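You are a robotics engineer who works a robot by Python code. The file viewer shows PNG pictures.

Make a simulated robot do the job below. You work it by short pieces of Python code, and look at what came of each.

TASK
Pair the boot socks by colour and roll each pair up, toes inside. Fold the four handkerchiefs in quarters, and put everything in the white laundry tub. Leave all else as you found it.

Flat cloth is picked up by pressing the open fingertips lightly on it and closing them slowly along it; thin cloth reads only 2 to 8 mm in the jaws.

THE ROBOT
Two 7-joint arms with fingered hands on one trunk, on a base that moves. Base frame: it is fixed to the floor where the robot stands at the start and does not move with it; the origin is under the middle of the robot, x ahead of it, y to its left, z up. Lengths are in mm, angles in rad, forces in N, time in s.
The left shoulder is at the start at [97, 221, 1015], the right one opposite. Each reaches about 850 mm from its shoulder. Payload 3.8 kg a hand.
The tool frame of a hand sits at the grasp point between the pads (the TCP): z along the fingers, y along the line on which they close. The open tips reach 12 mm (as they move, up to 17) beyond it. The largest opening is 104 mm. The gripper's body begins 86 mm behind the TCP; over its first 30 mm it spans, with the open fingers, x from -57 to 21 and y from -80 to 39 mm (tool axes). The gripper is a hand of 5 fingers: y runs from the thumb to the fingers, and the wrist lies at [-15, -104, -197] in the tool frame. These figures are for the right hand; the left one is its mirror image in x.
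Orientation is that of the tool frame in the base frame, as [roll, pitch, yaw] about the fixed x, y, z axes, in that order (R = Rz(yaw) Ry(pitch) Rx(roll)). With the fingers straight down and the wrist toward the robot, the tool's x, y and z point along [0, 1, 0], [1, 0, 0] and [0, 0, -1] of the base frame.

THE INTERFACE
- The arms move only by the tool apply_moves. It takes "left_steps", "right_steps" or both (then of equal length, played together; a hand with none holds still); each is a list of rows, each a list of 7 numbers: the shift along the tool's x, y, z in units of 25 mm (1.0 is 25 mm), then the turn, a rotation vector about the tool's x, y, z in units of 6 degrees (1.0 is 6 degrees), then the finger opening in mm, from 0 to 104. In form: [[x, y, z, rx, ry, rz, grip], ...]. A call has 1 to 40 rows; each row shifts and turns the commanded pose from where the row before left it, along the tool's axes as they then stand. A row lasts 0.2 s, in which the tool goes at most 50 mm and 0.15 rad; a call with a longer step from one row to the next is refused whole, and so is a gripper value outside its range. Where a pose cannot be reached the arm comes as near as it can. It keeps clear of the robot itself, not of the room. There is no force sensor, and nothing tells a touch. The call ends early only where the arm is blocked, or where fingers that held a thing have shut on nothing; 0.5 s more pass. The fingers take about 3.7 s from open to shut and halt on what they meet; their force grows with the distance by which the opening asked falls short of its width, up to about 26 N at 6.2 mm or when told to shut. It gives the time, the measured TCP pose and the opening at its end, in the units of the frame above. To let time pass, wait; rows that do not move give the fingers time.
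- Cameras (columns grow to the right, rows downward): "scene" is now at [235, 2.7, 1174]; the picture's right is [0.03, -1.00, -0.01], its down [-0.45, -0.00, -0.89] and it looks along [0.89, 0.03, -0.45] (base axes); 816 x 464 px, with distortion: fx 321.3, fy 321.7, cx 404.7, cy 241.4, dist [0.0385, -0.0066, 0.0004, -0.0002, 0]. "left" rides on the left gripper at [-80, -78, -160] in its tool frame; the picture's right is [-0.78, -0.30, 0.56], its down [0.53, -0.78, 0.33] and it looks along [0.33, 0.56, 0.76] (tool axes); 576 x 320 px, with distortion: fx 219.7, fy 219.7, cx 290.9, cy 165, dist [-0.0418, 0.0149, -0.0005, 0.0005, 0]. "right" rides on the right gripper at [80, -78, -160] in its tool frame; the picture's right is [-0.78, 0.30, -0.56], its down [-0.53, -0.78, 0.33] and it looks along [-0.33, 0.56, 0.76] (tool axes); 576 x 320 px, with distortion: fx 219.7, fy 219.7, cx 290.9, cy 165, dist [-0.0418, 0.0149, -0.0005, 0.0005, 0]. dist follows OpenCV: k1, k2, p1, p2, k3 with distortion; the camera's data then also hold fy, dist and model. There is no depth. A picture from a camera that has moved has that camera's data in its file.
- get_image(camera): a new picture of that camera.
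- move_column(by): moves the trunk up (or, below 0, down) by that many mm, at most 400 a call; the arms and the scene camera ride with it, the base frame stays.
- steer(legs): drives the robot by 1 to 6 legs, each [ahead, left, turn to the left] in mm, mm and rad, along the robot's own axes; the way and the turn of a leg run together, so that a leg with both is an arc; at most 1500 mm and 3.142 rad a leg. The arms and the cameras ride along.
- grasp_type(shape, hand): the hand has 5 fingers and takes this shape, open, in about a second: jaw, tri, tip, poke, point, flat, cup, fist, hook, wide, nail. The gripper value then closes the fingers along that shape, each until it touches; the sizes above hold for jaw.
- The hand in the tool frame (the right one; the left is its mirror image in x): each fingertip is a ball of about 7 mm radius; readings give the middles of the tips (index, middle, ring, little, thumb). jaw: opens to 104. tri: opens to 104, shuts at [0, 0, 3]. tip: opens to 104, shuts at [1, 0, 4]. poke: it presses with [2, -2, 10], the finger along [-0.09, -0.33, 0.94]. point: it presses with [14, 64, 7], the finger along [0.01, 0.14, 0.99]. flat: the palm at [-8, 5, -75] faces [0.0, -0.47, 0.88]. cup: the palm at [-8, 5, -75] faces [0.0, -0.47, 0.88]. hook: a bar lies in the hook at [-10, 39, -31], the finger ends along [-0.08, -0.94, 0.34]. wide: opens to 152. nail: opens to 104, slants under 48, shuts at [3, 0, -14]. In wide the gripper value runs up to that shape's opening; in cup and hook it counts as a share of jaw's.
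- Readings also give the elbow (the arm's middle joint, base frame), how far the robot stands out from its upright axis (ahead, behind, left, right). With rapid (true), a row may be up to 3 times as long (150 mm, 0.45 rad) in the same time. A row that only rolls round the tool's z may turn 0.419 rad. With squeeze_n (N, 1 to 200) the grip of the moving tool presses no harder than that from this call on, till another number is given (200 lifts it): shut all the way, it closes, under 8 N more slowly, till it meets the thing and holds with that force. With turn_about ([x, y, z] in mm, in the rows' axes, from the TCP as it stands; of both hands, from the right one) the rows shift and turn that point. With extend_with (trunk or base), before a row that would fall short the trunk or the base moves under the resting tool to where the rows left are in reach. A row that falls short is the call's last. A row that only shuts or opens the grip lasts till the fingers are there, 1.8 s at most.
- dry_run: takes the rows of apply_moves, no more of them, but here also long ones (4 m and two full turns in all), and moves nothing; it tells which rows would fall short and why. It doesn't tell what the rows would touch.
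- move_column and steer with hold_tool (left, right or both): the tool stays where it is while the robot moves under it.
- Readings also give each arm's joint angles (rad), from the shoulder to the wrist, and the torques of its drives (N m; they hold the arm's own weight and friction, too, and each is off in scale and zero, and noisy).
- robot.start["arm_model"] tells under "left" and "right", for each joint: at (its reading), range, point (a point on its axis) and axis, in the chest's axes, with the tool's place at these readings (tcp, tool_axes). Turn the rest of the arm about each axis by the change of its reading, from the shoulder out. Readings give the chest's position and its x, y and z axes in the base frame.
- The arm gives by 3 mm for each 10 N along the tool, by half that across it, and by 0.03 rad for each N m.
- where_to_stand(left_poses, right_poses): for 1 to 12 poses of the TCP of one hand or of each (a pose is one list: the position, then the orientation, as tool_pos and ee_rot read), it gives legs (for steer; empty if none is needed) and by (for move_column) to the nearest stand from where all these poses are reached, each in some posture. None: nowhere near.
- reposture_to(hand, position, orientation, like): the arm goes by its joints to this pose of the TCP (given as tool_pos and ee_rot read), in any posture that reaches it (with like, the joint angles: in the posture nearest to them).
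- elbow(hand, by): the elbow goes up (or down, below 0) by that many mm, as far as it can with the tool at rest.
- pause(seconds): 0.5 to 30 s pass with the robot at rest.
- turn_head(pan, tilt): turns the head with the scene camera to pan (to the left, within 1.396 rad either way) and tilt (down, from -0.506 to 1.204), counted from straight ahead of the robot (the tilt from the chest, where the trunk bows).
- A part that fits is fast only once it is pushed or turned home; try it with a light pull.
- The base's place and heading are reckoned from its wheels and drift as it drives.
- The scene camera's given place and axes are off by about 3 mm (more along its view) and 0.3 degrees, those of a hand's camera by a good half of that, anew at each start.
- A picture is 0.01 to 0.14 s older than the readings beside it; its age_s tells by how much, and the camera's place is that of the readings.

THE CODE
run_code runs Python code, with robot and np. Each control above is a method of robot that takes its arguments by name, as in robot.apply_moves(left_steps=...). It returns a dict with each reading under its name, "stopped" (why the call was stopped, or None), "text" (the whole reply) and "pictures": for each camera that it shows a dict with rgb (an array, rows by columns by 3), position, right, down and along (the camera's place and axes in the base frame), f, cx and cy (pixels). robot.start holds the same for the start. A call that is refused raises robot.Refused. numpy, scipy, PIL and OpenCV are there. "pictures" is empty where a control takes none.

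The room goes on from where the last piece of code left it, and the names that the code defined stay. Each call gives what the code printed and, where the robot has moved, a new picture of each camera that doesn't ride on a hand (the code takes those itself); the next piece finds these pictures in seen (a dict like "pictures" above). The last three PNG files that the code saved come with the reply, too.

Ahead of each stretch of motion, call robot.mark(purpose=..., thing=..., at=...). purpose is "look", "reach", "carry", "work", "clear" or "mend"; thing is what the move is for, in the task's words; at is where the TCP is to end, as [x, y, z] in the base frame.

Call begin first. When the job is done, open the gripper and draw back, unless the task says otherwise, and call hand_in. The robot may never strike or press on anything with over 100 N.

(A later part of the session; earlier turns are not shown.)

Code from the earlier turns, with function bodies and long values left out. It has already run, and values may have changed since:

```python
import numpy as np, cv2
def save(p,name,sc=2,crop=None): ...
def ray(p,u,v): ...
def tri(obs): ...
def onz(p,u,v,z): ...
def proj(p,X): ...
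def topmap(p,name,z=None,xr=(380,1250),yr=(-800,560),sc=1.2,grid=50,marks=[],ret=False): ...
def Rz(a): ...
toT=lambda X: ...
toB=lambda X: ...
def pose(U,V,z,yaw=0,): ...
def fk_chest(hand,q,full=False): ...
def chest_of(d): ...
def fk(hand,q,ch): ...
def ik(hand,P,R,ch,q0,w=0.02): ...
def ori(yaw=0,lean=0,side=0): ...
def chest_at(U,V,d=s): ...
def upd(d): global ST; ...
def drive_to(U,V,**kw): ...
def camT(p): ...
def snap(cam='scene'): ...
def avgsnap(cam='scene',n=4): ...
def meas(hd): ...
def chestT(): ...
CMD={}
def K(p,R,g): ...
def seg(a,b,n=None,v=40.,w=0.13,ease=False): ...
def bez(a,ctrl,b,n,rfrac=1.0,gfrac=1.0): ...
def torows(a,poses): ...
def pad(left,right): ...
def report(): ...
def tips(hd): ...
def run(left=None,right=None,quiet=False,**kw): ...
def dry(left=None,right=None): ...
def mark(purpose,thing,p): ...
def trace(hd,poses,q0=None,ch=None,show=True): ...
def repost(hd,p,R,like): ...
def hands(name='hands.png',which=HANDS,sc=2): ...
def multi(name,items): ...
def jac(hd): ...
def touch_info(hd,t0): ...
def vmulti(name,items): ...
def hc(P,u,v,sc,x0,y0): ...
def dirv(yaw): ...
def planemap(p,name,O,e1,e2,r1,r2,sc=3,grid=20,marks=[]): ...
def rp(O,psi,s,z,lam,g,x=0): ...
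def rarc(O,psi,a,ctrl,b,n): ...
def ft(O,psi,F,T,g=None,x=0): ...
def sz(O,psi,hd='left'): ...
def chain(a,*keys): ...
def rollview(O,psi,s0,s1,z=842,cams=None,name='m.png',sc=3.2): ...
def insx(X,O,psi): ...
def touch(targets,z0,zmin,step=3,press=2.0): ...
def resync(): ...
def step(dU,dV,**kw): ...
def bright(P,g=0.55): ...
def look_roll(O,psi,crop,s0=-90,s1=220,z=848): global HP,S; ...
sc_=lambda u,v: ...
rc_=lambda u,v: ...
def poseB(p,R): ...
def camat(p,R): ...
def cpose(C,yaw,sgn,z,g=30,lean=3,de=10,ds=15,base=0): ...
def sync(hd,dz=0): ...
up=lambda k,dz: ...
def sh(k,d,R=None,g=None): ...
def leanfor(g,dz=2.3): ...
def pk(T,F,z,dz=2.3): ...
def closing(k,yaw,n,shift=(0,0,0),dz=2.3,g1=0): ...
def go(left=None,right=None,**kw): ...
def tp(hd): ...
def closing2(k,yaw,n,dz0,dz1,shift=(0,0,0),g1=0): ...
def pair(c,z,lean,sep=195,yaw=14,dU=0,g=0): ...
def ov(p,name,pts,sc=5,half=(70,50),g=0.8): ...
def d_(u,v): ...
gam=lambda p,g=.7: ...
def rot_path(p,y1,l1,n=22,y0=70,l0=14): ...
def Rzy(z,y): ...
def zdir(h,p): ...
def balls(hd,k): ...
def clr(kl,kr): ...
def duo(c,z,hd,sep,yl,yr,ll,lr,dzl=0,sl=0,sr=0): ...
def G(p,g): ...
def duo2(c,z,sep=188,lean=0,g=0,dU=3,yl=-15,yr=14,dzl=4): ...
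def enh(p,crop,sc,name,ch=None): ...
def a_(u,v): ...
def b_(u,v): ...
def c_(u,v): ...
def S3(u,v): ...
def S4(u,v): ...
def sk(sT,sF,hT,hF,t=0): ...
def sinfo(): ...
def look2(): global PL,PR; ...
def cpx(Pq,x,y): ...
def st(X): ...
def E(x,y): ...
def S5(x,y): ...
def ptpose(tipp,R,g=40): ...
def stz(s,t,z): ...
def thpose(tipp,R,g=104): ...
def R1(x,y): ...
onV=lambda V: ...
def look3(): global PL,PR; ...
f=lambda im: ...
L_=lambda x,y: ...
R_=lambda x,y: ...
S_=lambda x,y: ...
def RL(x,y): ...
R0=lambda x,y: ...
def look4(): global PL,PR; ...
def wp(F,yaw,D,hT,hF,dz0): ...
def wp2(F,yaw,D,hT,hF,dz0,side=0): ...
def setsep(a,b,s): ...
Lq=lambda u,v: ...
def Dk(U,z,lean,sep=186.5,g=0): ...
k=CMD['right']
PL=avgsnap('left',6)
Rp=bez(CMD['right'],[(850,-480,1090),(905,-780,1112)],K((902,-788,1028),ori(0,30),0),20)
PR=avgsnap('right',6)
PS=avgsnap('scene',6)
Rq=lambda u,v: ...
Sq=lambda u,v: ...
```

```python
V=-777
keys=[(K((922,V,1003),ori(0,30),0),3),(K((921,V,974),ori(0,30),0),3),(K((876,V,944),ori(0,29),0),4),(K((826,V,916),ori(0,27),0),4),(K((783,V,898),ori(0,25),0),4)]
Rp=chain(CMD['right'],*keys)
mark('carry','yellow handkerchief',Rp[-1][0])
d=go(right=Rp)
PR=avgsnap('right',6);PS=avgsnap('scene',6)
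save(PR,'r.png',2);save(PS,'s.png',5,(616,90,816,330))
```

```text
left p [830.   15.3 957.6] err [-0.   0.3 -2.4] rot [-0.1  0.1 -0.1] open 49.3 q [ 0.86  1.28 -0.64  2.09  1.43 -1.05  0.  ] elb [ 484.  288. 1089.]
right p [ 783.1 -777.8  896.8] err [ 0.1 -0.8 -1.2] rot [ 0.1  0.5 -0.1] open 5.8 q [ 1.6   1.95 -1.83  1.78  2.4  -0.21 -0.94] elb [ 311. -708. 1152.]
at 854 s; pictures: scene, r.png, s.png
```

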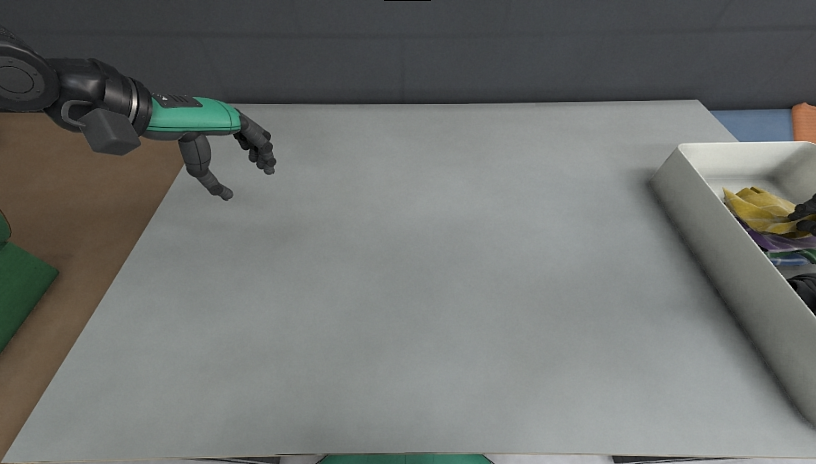

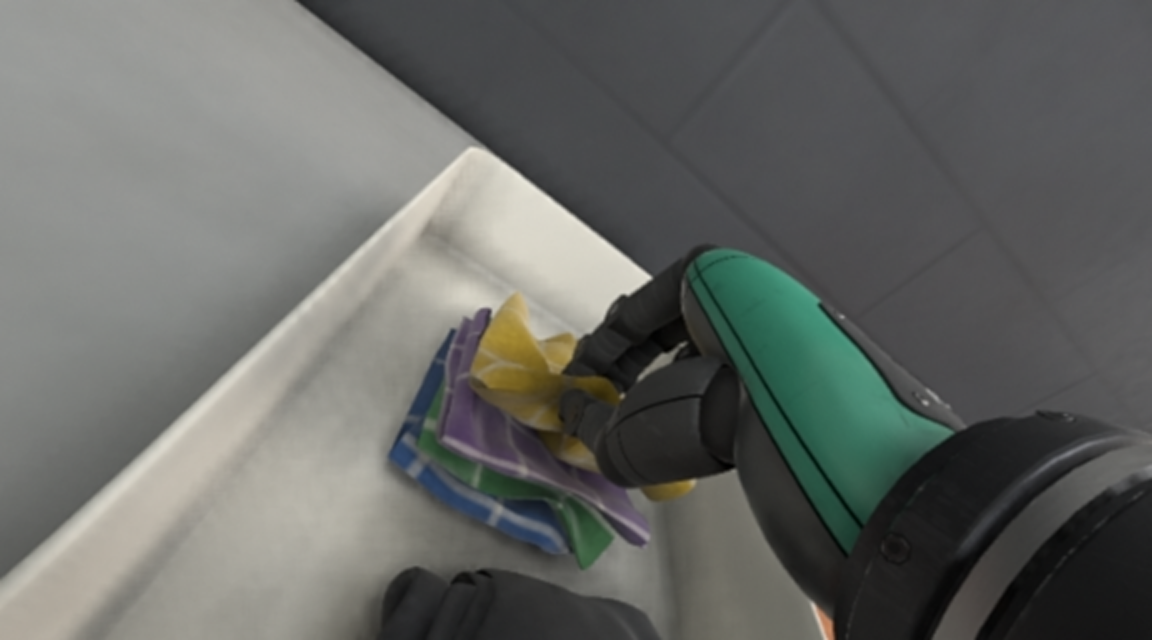

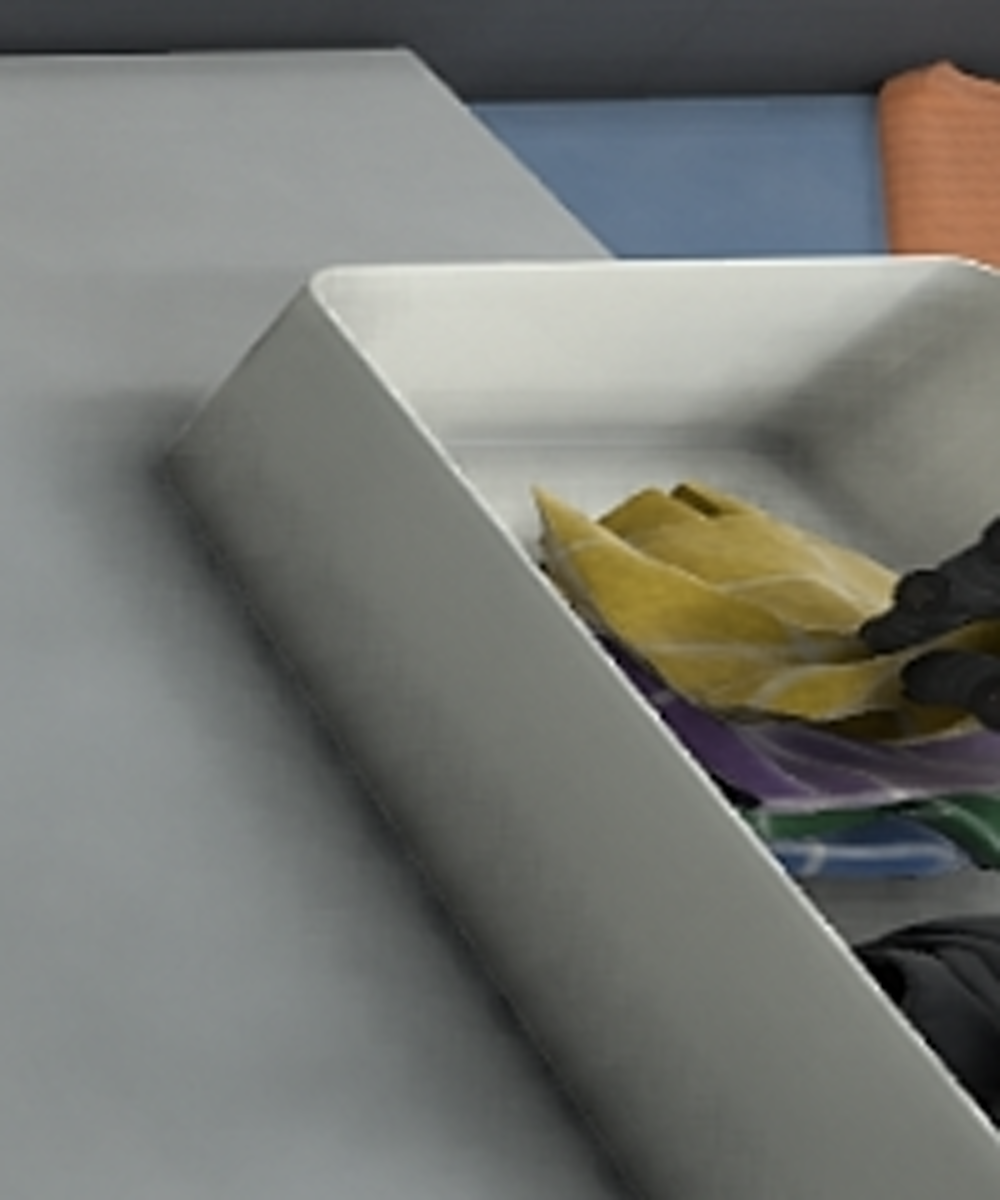

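```python
keys=[(K((773,V,892),ori(0,8),26),6),(K((764,V,896),ori(0,-6),28),3),(K((762,V,935),ori(0,-4),30),3),(K((790,-772,1020),ori(0,6),32),5)]
Rp=chain(CMD['right'],*keys)
mark('clear','yellow handkerchief',Rp[-1][0])
d=go(right=Rp)
PR=avgsnap('right',8);PS=avgsnap('scene',8)
save(PR,'r.png',2);save(PS,'s.png',5,(616,90,816,330));enh(PR,(130,130,370,320),5,'r2.png')
```

```text
left p [829.9  15.3 957.6] err [-0.1  0.3 -2.4] rot [-0.1  0.1 -0.1] open 49.3 q [ 0.86  1.28 -0.64  2.09  1.43 -1.05  0.  ] elb [ 484.  288. 1089.]
right p [ 791.  -772.2 1019.7] err [ 1.  -0.2 -0.3] rot [-0.   0.3  0.1] open 31.0 q [ 1.01  1.91 -0.91  1.7   1.93 -0.8  -0.21] elb [ 347. -711. 1212.]
at 858 s; pictures: scene, r.png, s.png, r2.png
```

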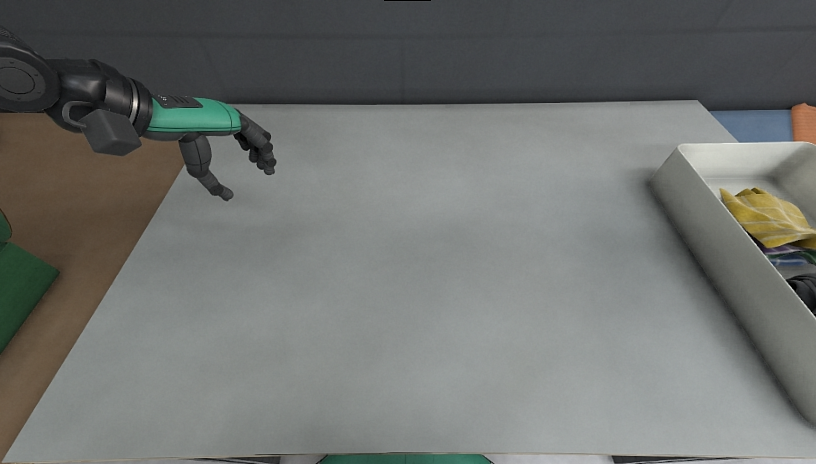

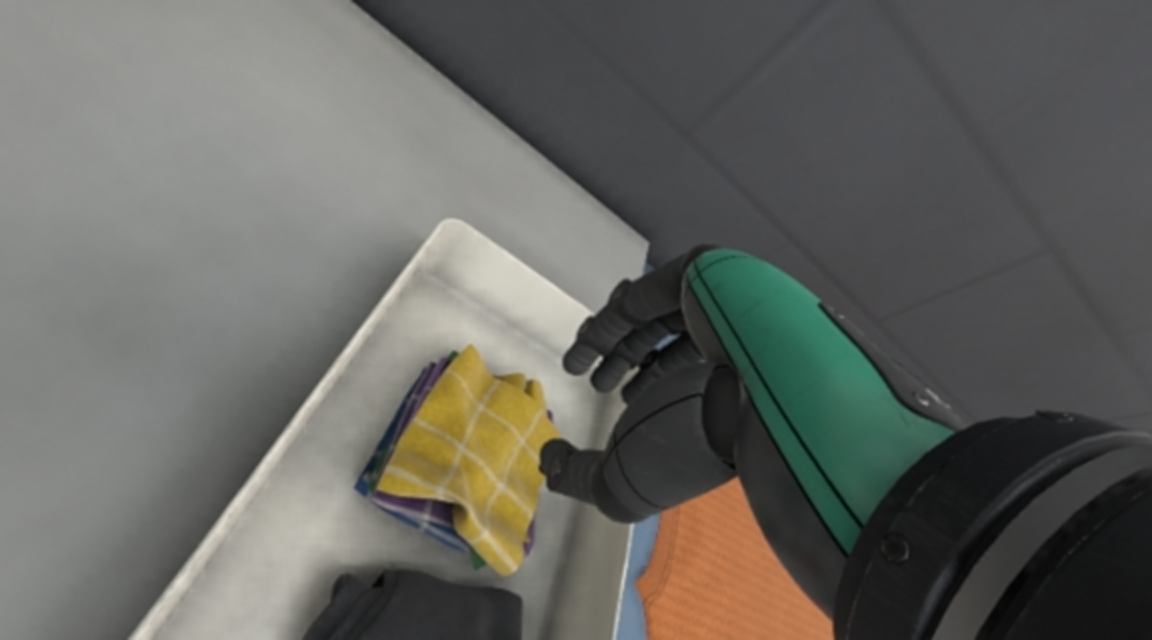

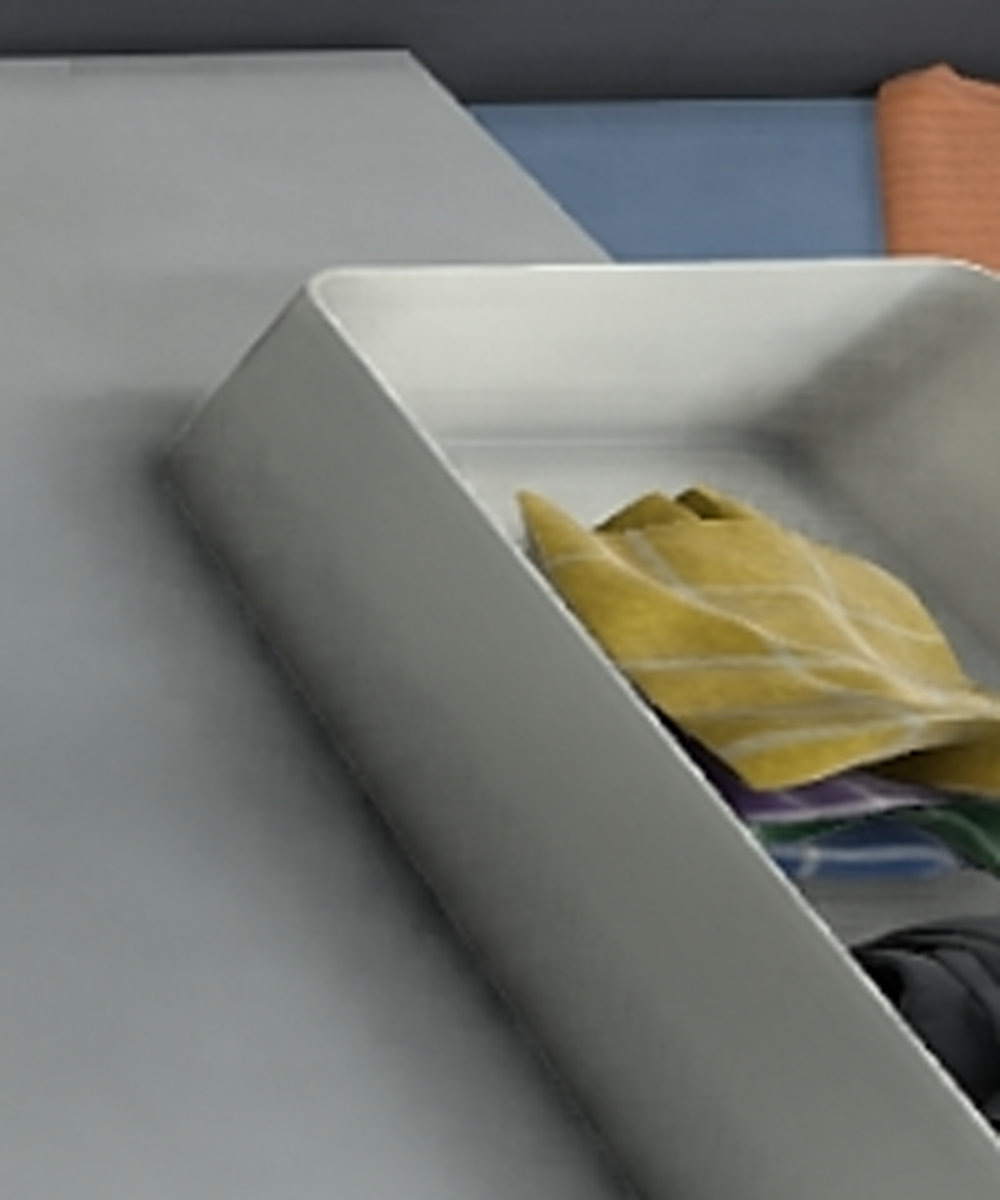

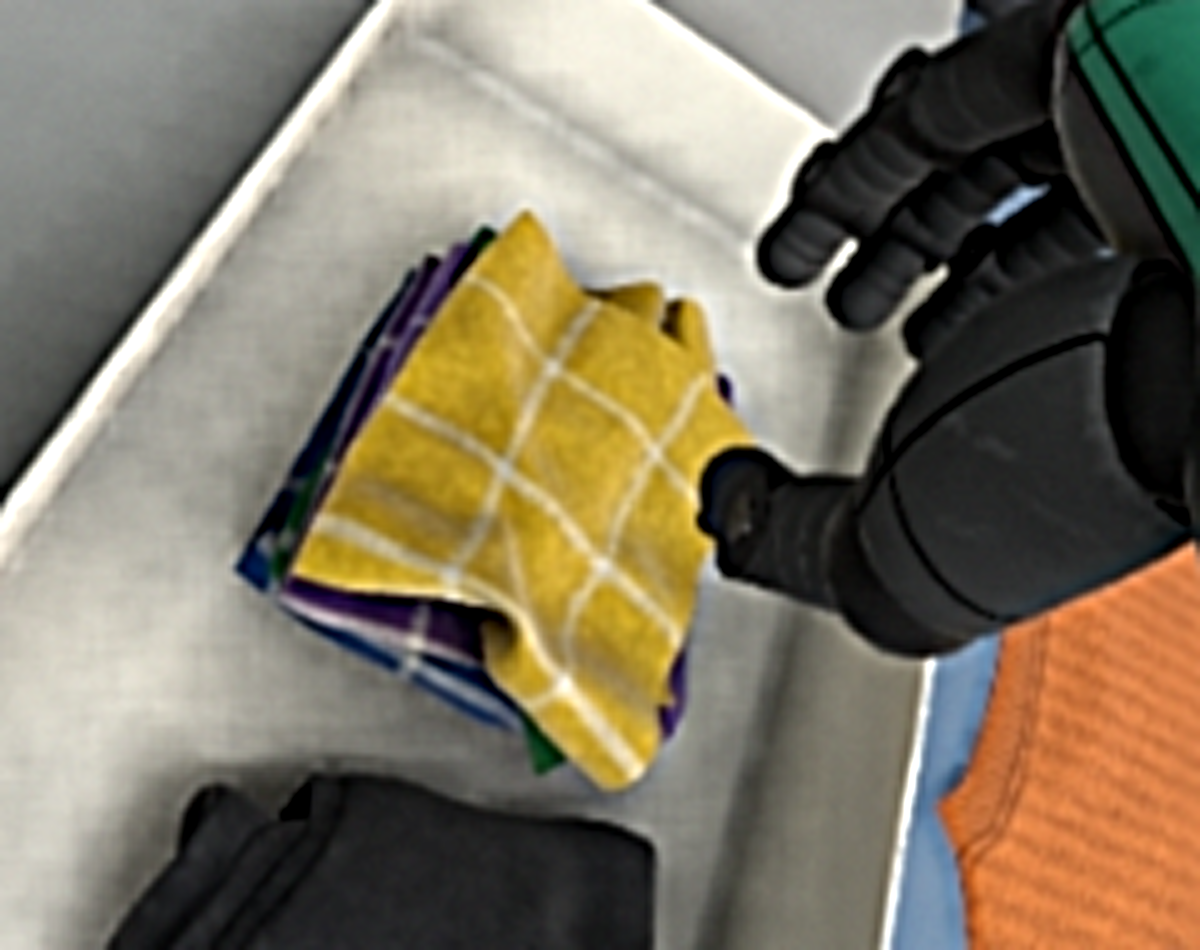

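```python
Rq=lambda u,v:(PR,130+u/5,130+v/5);Sq=lambda u,v:(PS,616+u/5,90+v/5)
for nm,o in [('far left',[Rq(527,212),Sq(522,492)]),('near left',[Rq(297,573),Sq(755,787)]),('c3r4',[Rq(455,575),Sq(910,722)]),('c2r4',[Rq(503,465),Sq(785,655)]),('c1r4',[Rq(553,367),Sq(678,588)]),('far r4',[Rq(595,303),Sq(632,533)]),('c1r5',[Rq(655,455),Sq(830,590)]),('c2r5',[Rq(600,568),Sq(850,632)]),('flute1',[Rq(655,285),Sq(660,493)]),('flute2',[Rq(690,302),Sq(700,487)]),('c3 left',[Rq(320,523),Sq(722,752)])]:
    X,e_=tri(o);print(nm,X.round(1),e_)
topmap(PR,'mr.png',880,(720,920),(-890,-690),5,20)
```

```text
far left [ 885.9 -746.7  875.1] [1.4, 1.4]
near left [ 761.6 -737.1  879.4] [0.3, 0.3]
c3r4 [ 771.  -767.8  898.7] [0.3, 0.3]
c2r4 [ 806.6 -770.9  884.5] [0.6, 0.6]
c1r4 [ 846.  -776.1  870.9] [1.0, 1.0]
far r4 [ 873.9 -781.   867.9] [0.8, 0.8]
c1r5 [ 837.2 -814.6  876.1] [3.5, 3.5]
c2r5 [ 806.5 -804.8  880.7] [13.0, 13.0]
flute1 [ 889.2 -796.4  871.5] [0.7, 0.7]
flute2 [ 890.6 -809.9  872.3] [1.1, 1.1]
c3 left [ 774.2 -736.2  879.2] [0.4, 0.4]
at 858 s; pictures: mr.png
```

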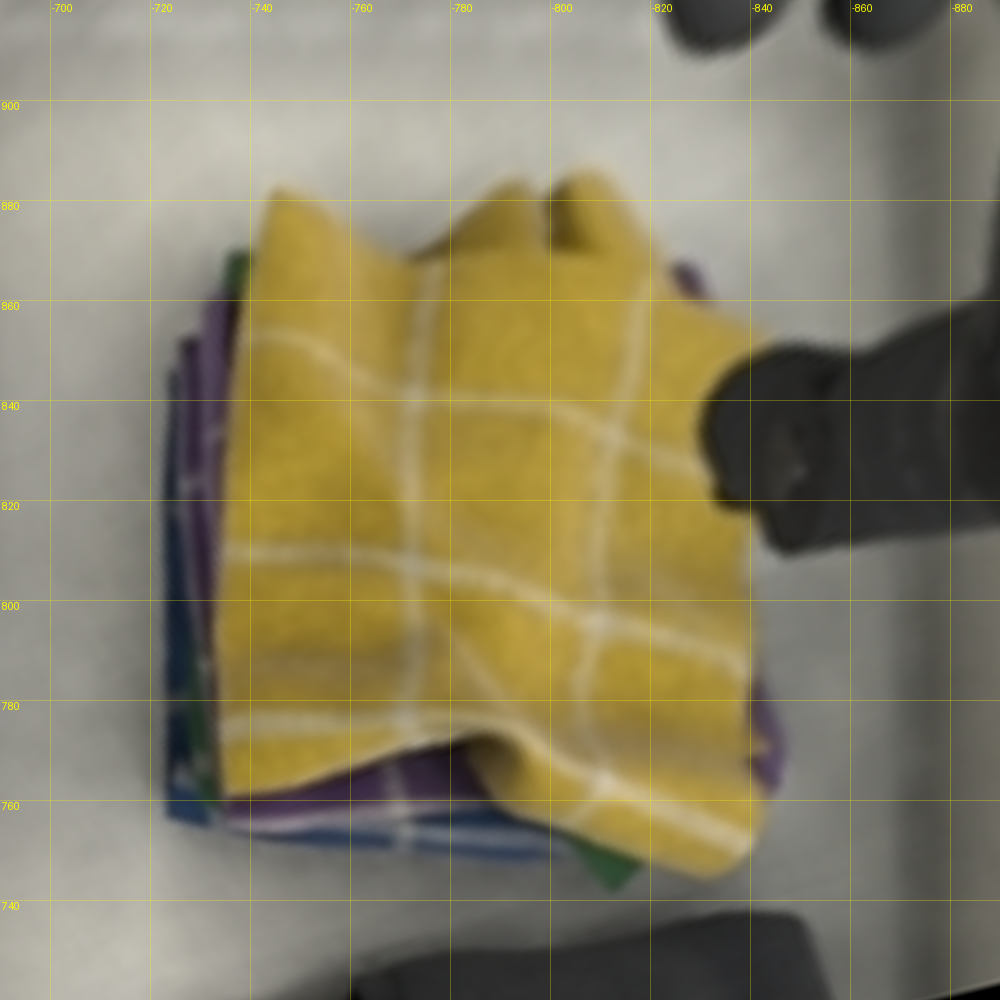

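```python
mark('look','white laundry tub',CMD['right'][0])
d=upd(robot.turn_head(pan=-0.95,tilt=0.55))
PS=avgsnap('scene',10)
c=proj(PS,np.array([[745,-790,870.]]))[0];print(c)
x0,y0=int(c[0]-140),int(c[1]-90)
enh(PS,(x0,y0,x0+280,y0+170),5,'s.png')
c=proj(PS,np.array([[820,-790,875.]]))[0];x1,y1=int(c[0]-55),int(c[1]-40)
enh(PS,(x1,y1,x1+110,y1+80),11,'s2.png')
```

```text
[411.17288425 244.64183385]
at 859 s; pictures: scene, s.png, s2.png
```

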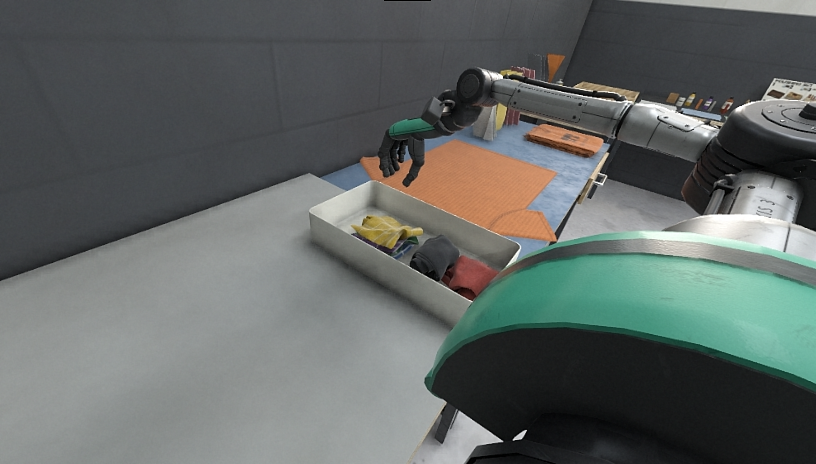

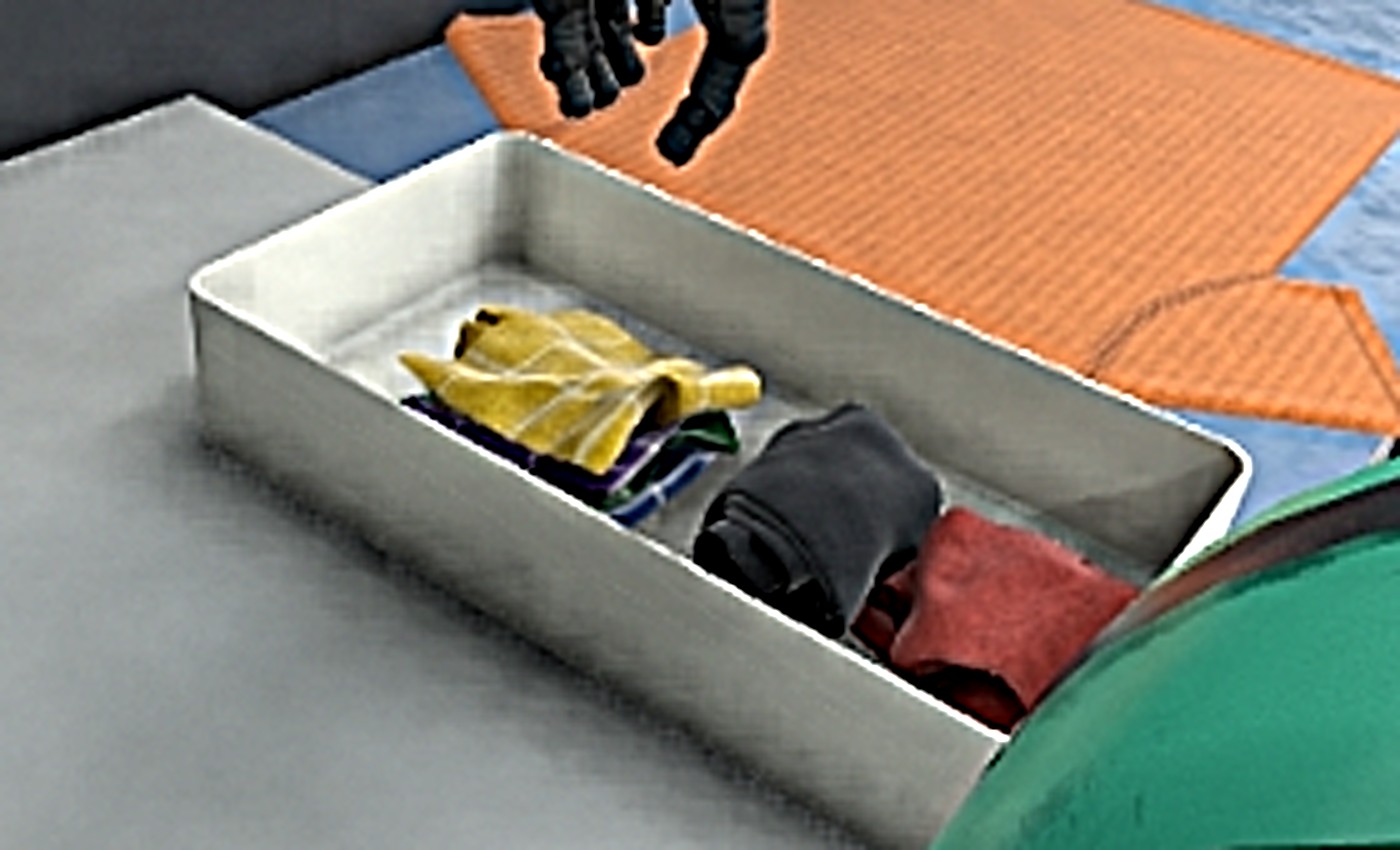

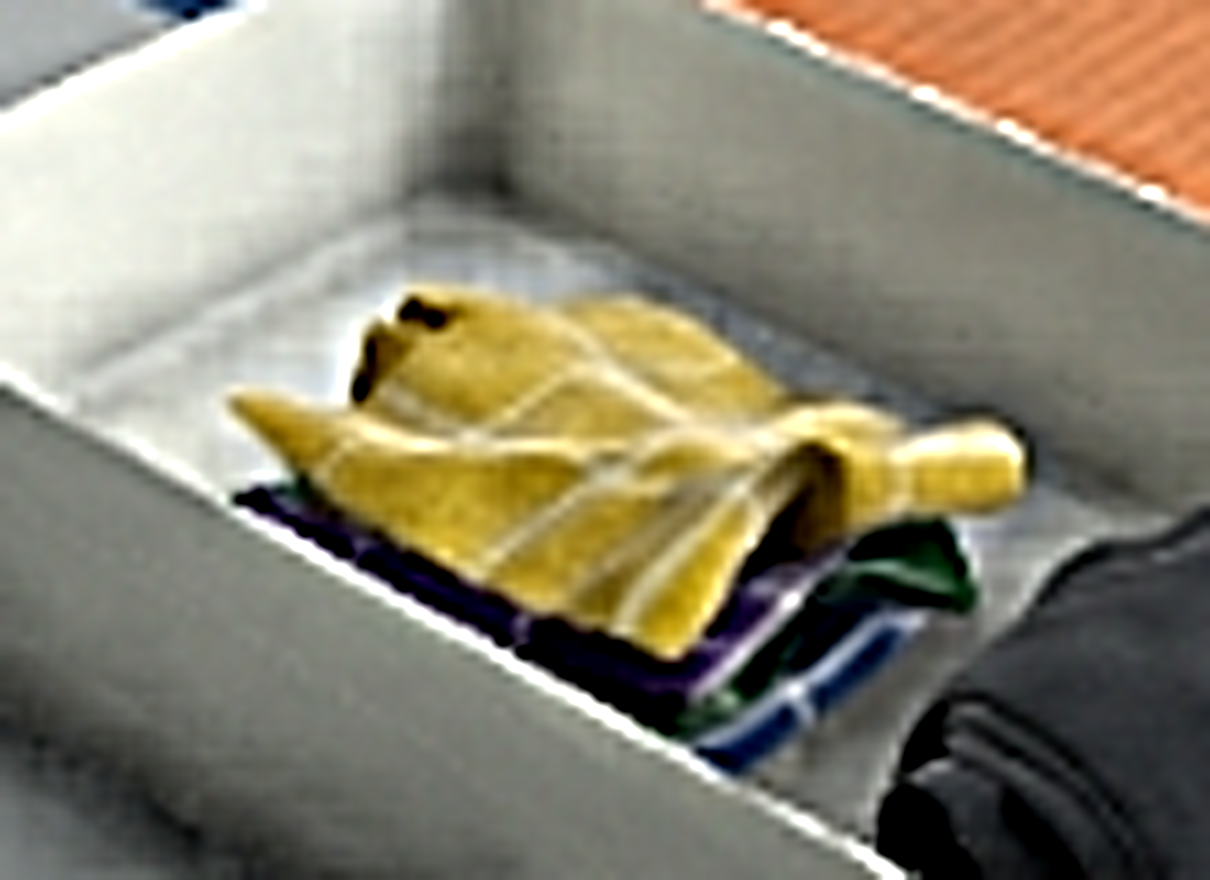

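```python
k0=K((798,-785,882),ori(0,0),31)
Rp=chain(CMD['right'],(up(k0,36),4),(k0,6))+[k0]*3
mark('work','yellow handkerchief: pat the fold flat',k0[0])
d=go(right=Rp)
PS1=avgsnap('scene',5);enh(PS1,(x1,y1,x1+110,y1+80),9,'s1.png')
sync('right') if d.get('stopped') else None
Rp=chain(CMD['right'],(up(k0,30),3),(K((790,-770,1015),ori(0,6),40),5))
mark('clear','yellow handkerchief',Rp[-1][0])
d=go(right=Rp)
PR=avgsnap('right',8);PS=avgsnap('scene',8)
enh(PS,(x1,y1,x1+110,y1+80),9,'s2.png');enh(PR,(130,130,370,320),5,'r2.png')
```

```text
left p [830.   15.3 957.6] err [-0.   0.3 -2.4] rot [-0.1  0.1 -0.1] open 49.3 q [ 0.86  1.28 -0.64  2.09  1.43 -1.05  0.  ] elb [ 484.  288. 1089.]
right p [ 797.6 -785.   880.8] err [-0.4 -0.  -1.2] rot [-0.1  0.3 -0.1] open 31.0 q [ 0.88  1.73 -1.06  1.56  1.86 -0.63 -0.26] elb [ 389. -720. 1175.]
left p [829.9  15.4 957.6] err [-0.1  0.4 -2.4] rot [-0.1  0.1 -0.1] open 49.3 q [ 0.86  1.28 -0.64  2.09  1.43 -1.05  0.  ] elb [ 484.  288. 1089.]
right p [ 790.6 -770.1 1013.8] err [ 0.6 -0.1 -1.2] rot [-0.   0.5  0.1] open 39.6 q [ 0.99  1.91 -0.91  1.7   1.93 -0.78 -0.21] elb [ 347. -710. 1214.]
at 864 s; pictures: scene, s1.png, s2.png, r2.png
```

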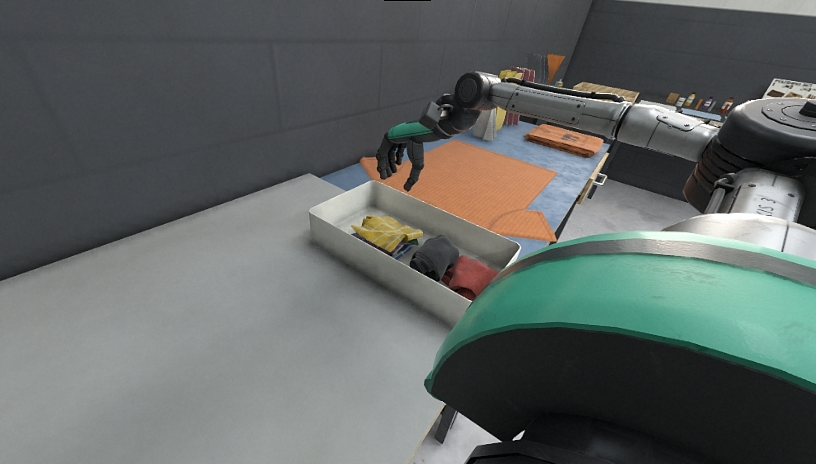

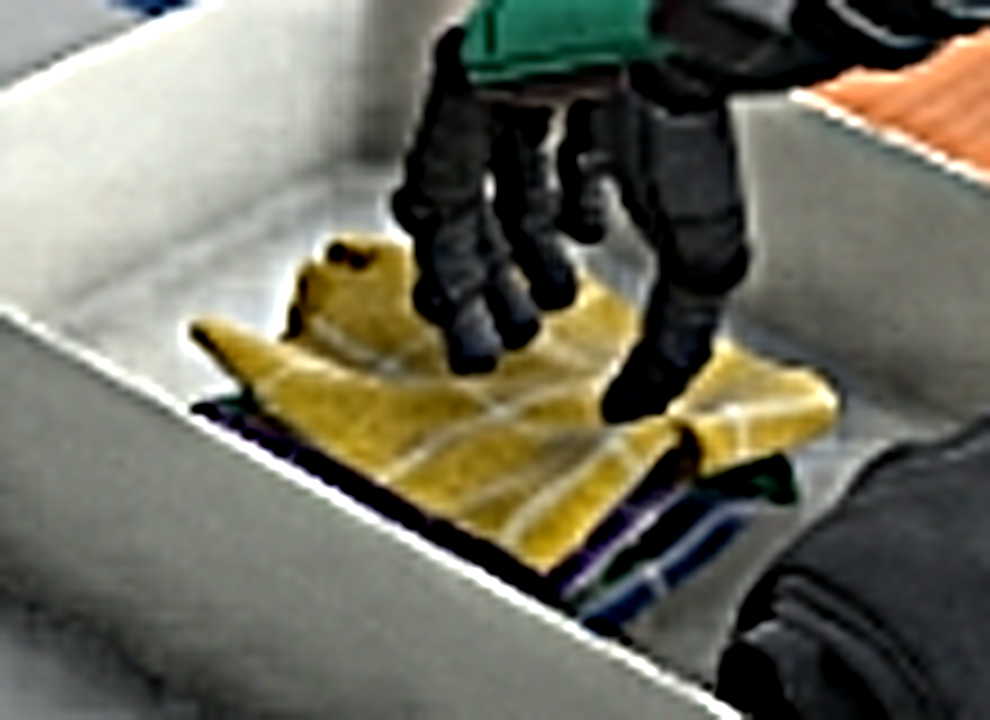

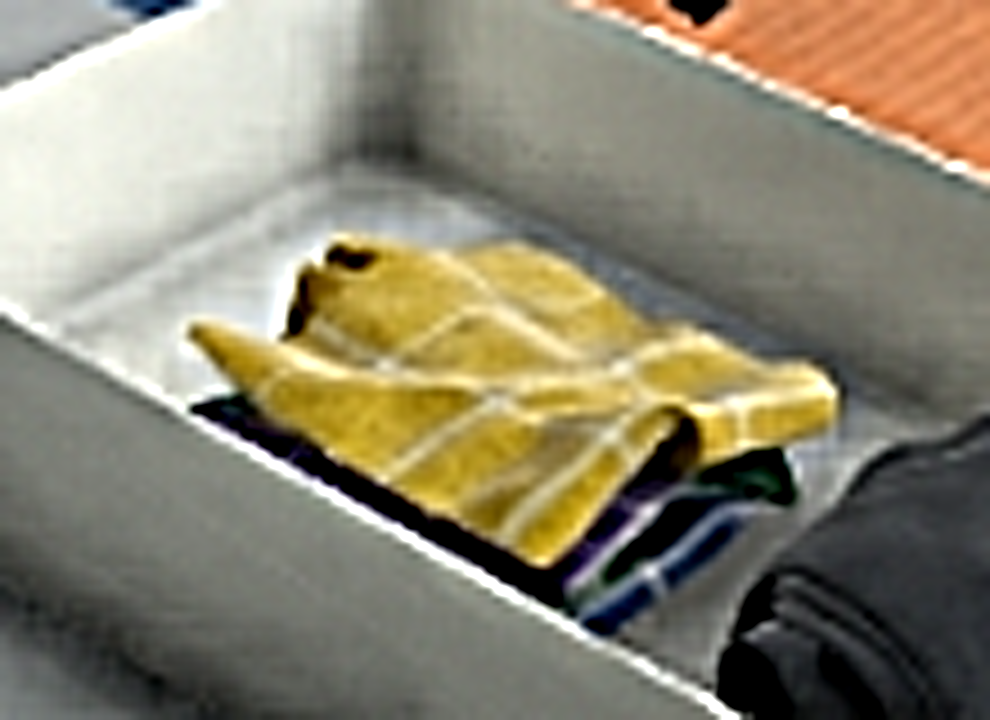

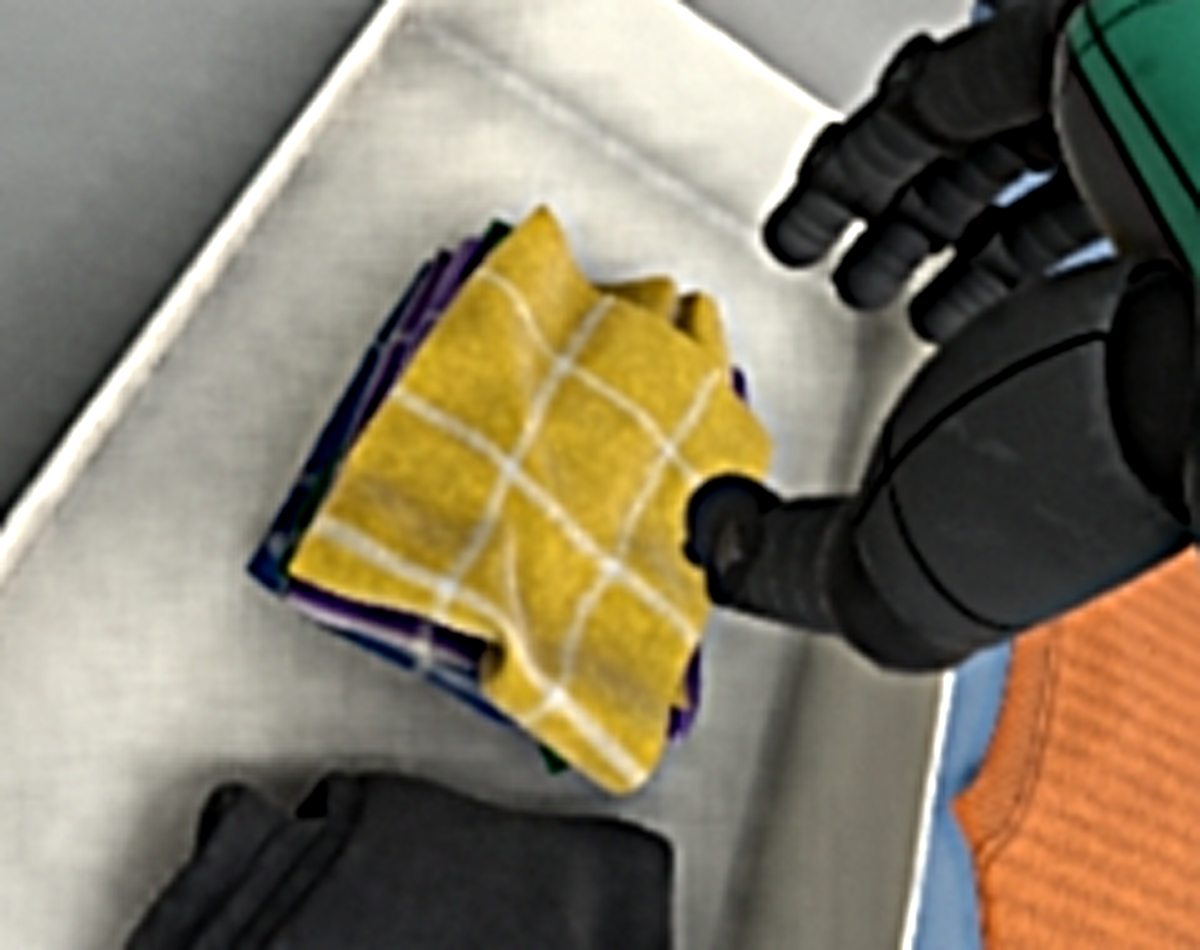

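```python
kr=K((765,-470,1030),ori(15,6),85);kl=K((810,10,1000),ori(-30,5),85)
mark('clear','white laundry tub',kr[0])
d=go(left=seg(CMD['left'],kl,10),right=bez(CMD['right'],[(770,-680,1050)],kr,10))
PS=avgsnap('scene',8);enh(PS,(x0,y0,x0+280,y0+170),4,'s.png')
d=upd(robot.turn_head(pan=0.0,tilt=0.798))
```

```text
left p [809.6  10.2 997.9] err [-0.4  0.2 -2.1] rot [-0.2  0.2 -0.2] open 85.7 q [ 0.89  1.35 -0.59  2.24  1.35 -1.11  0.31] elb [ 472.  296. 1109.]
right p [ 765.4 -469.9 1028.6] err [ 0.4  0.1 -1.4] rot [-0.2  0.4 -0. ] open 86.4 q [ 0.8   1.75 -0.46  2.41  1.42 -0.96  0.61] elb [ 390. -717. 1197.]
at 868 s; pictures: scene, s.png
```

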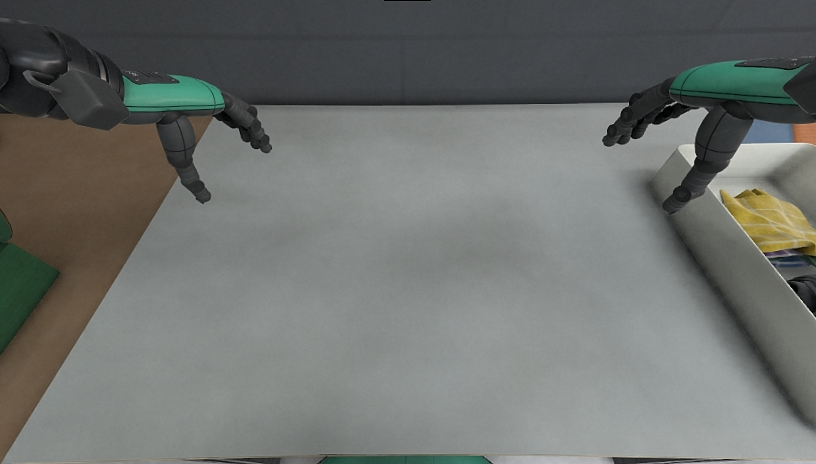

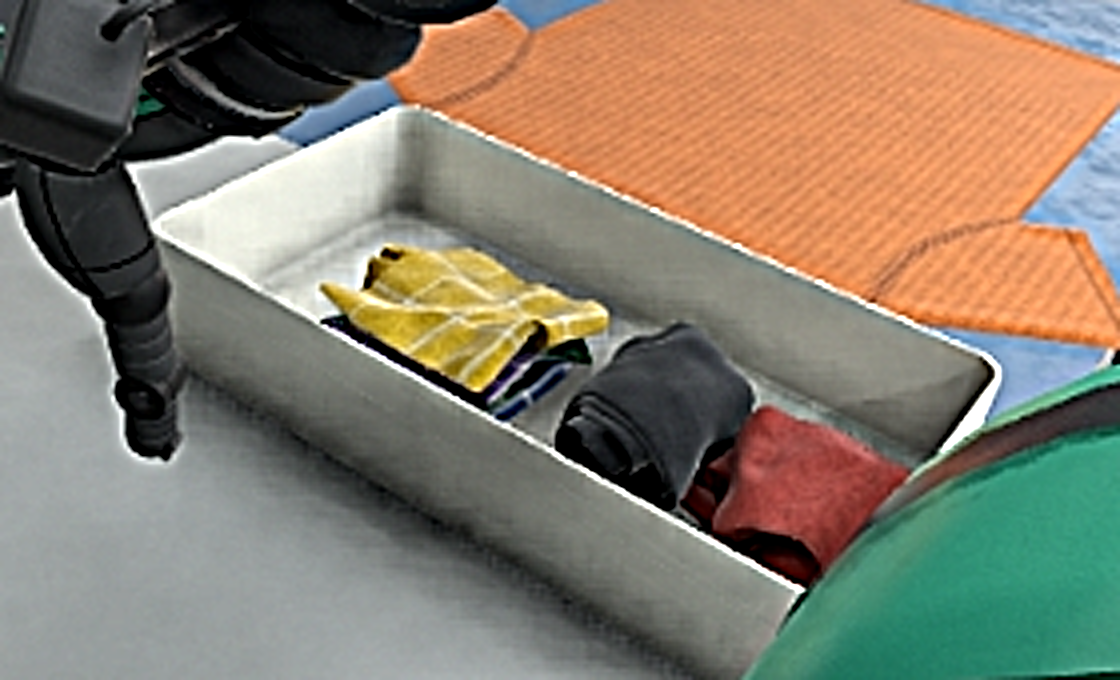

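Request:
hand_in()

```text
Handed in.
```

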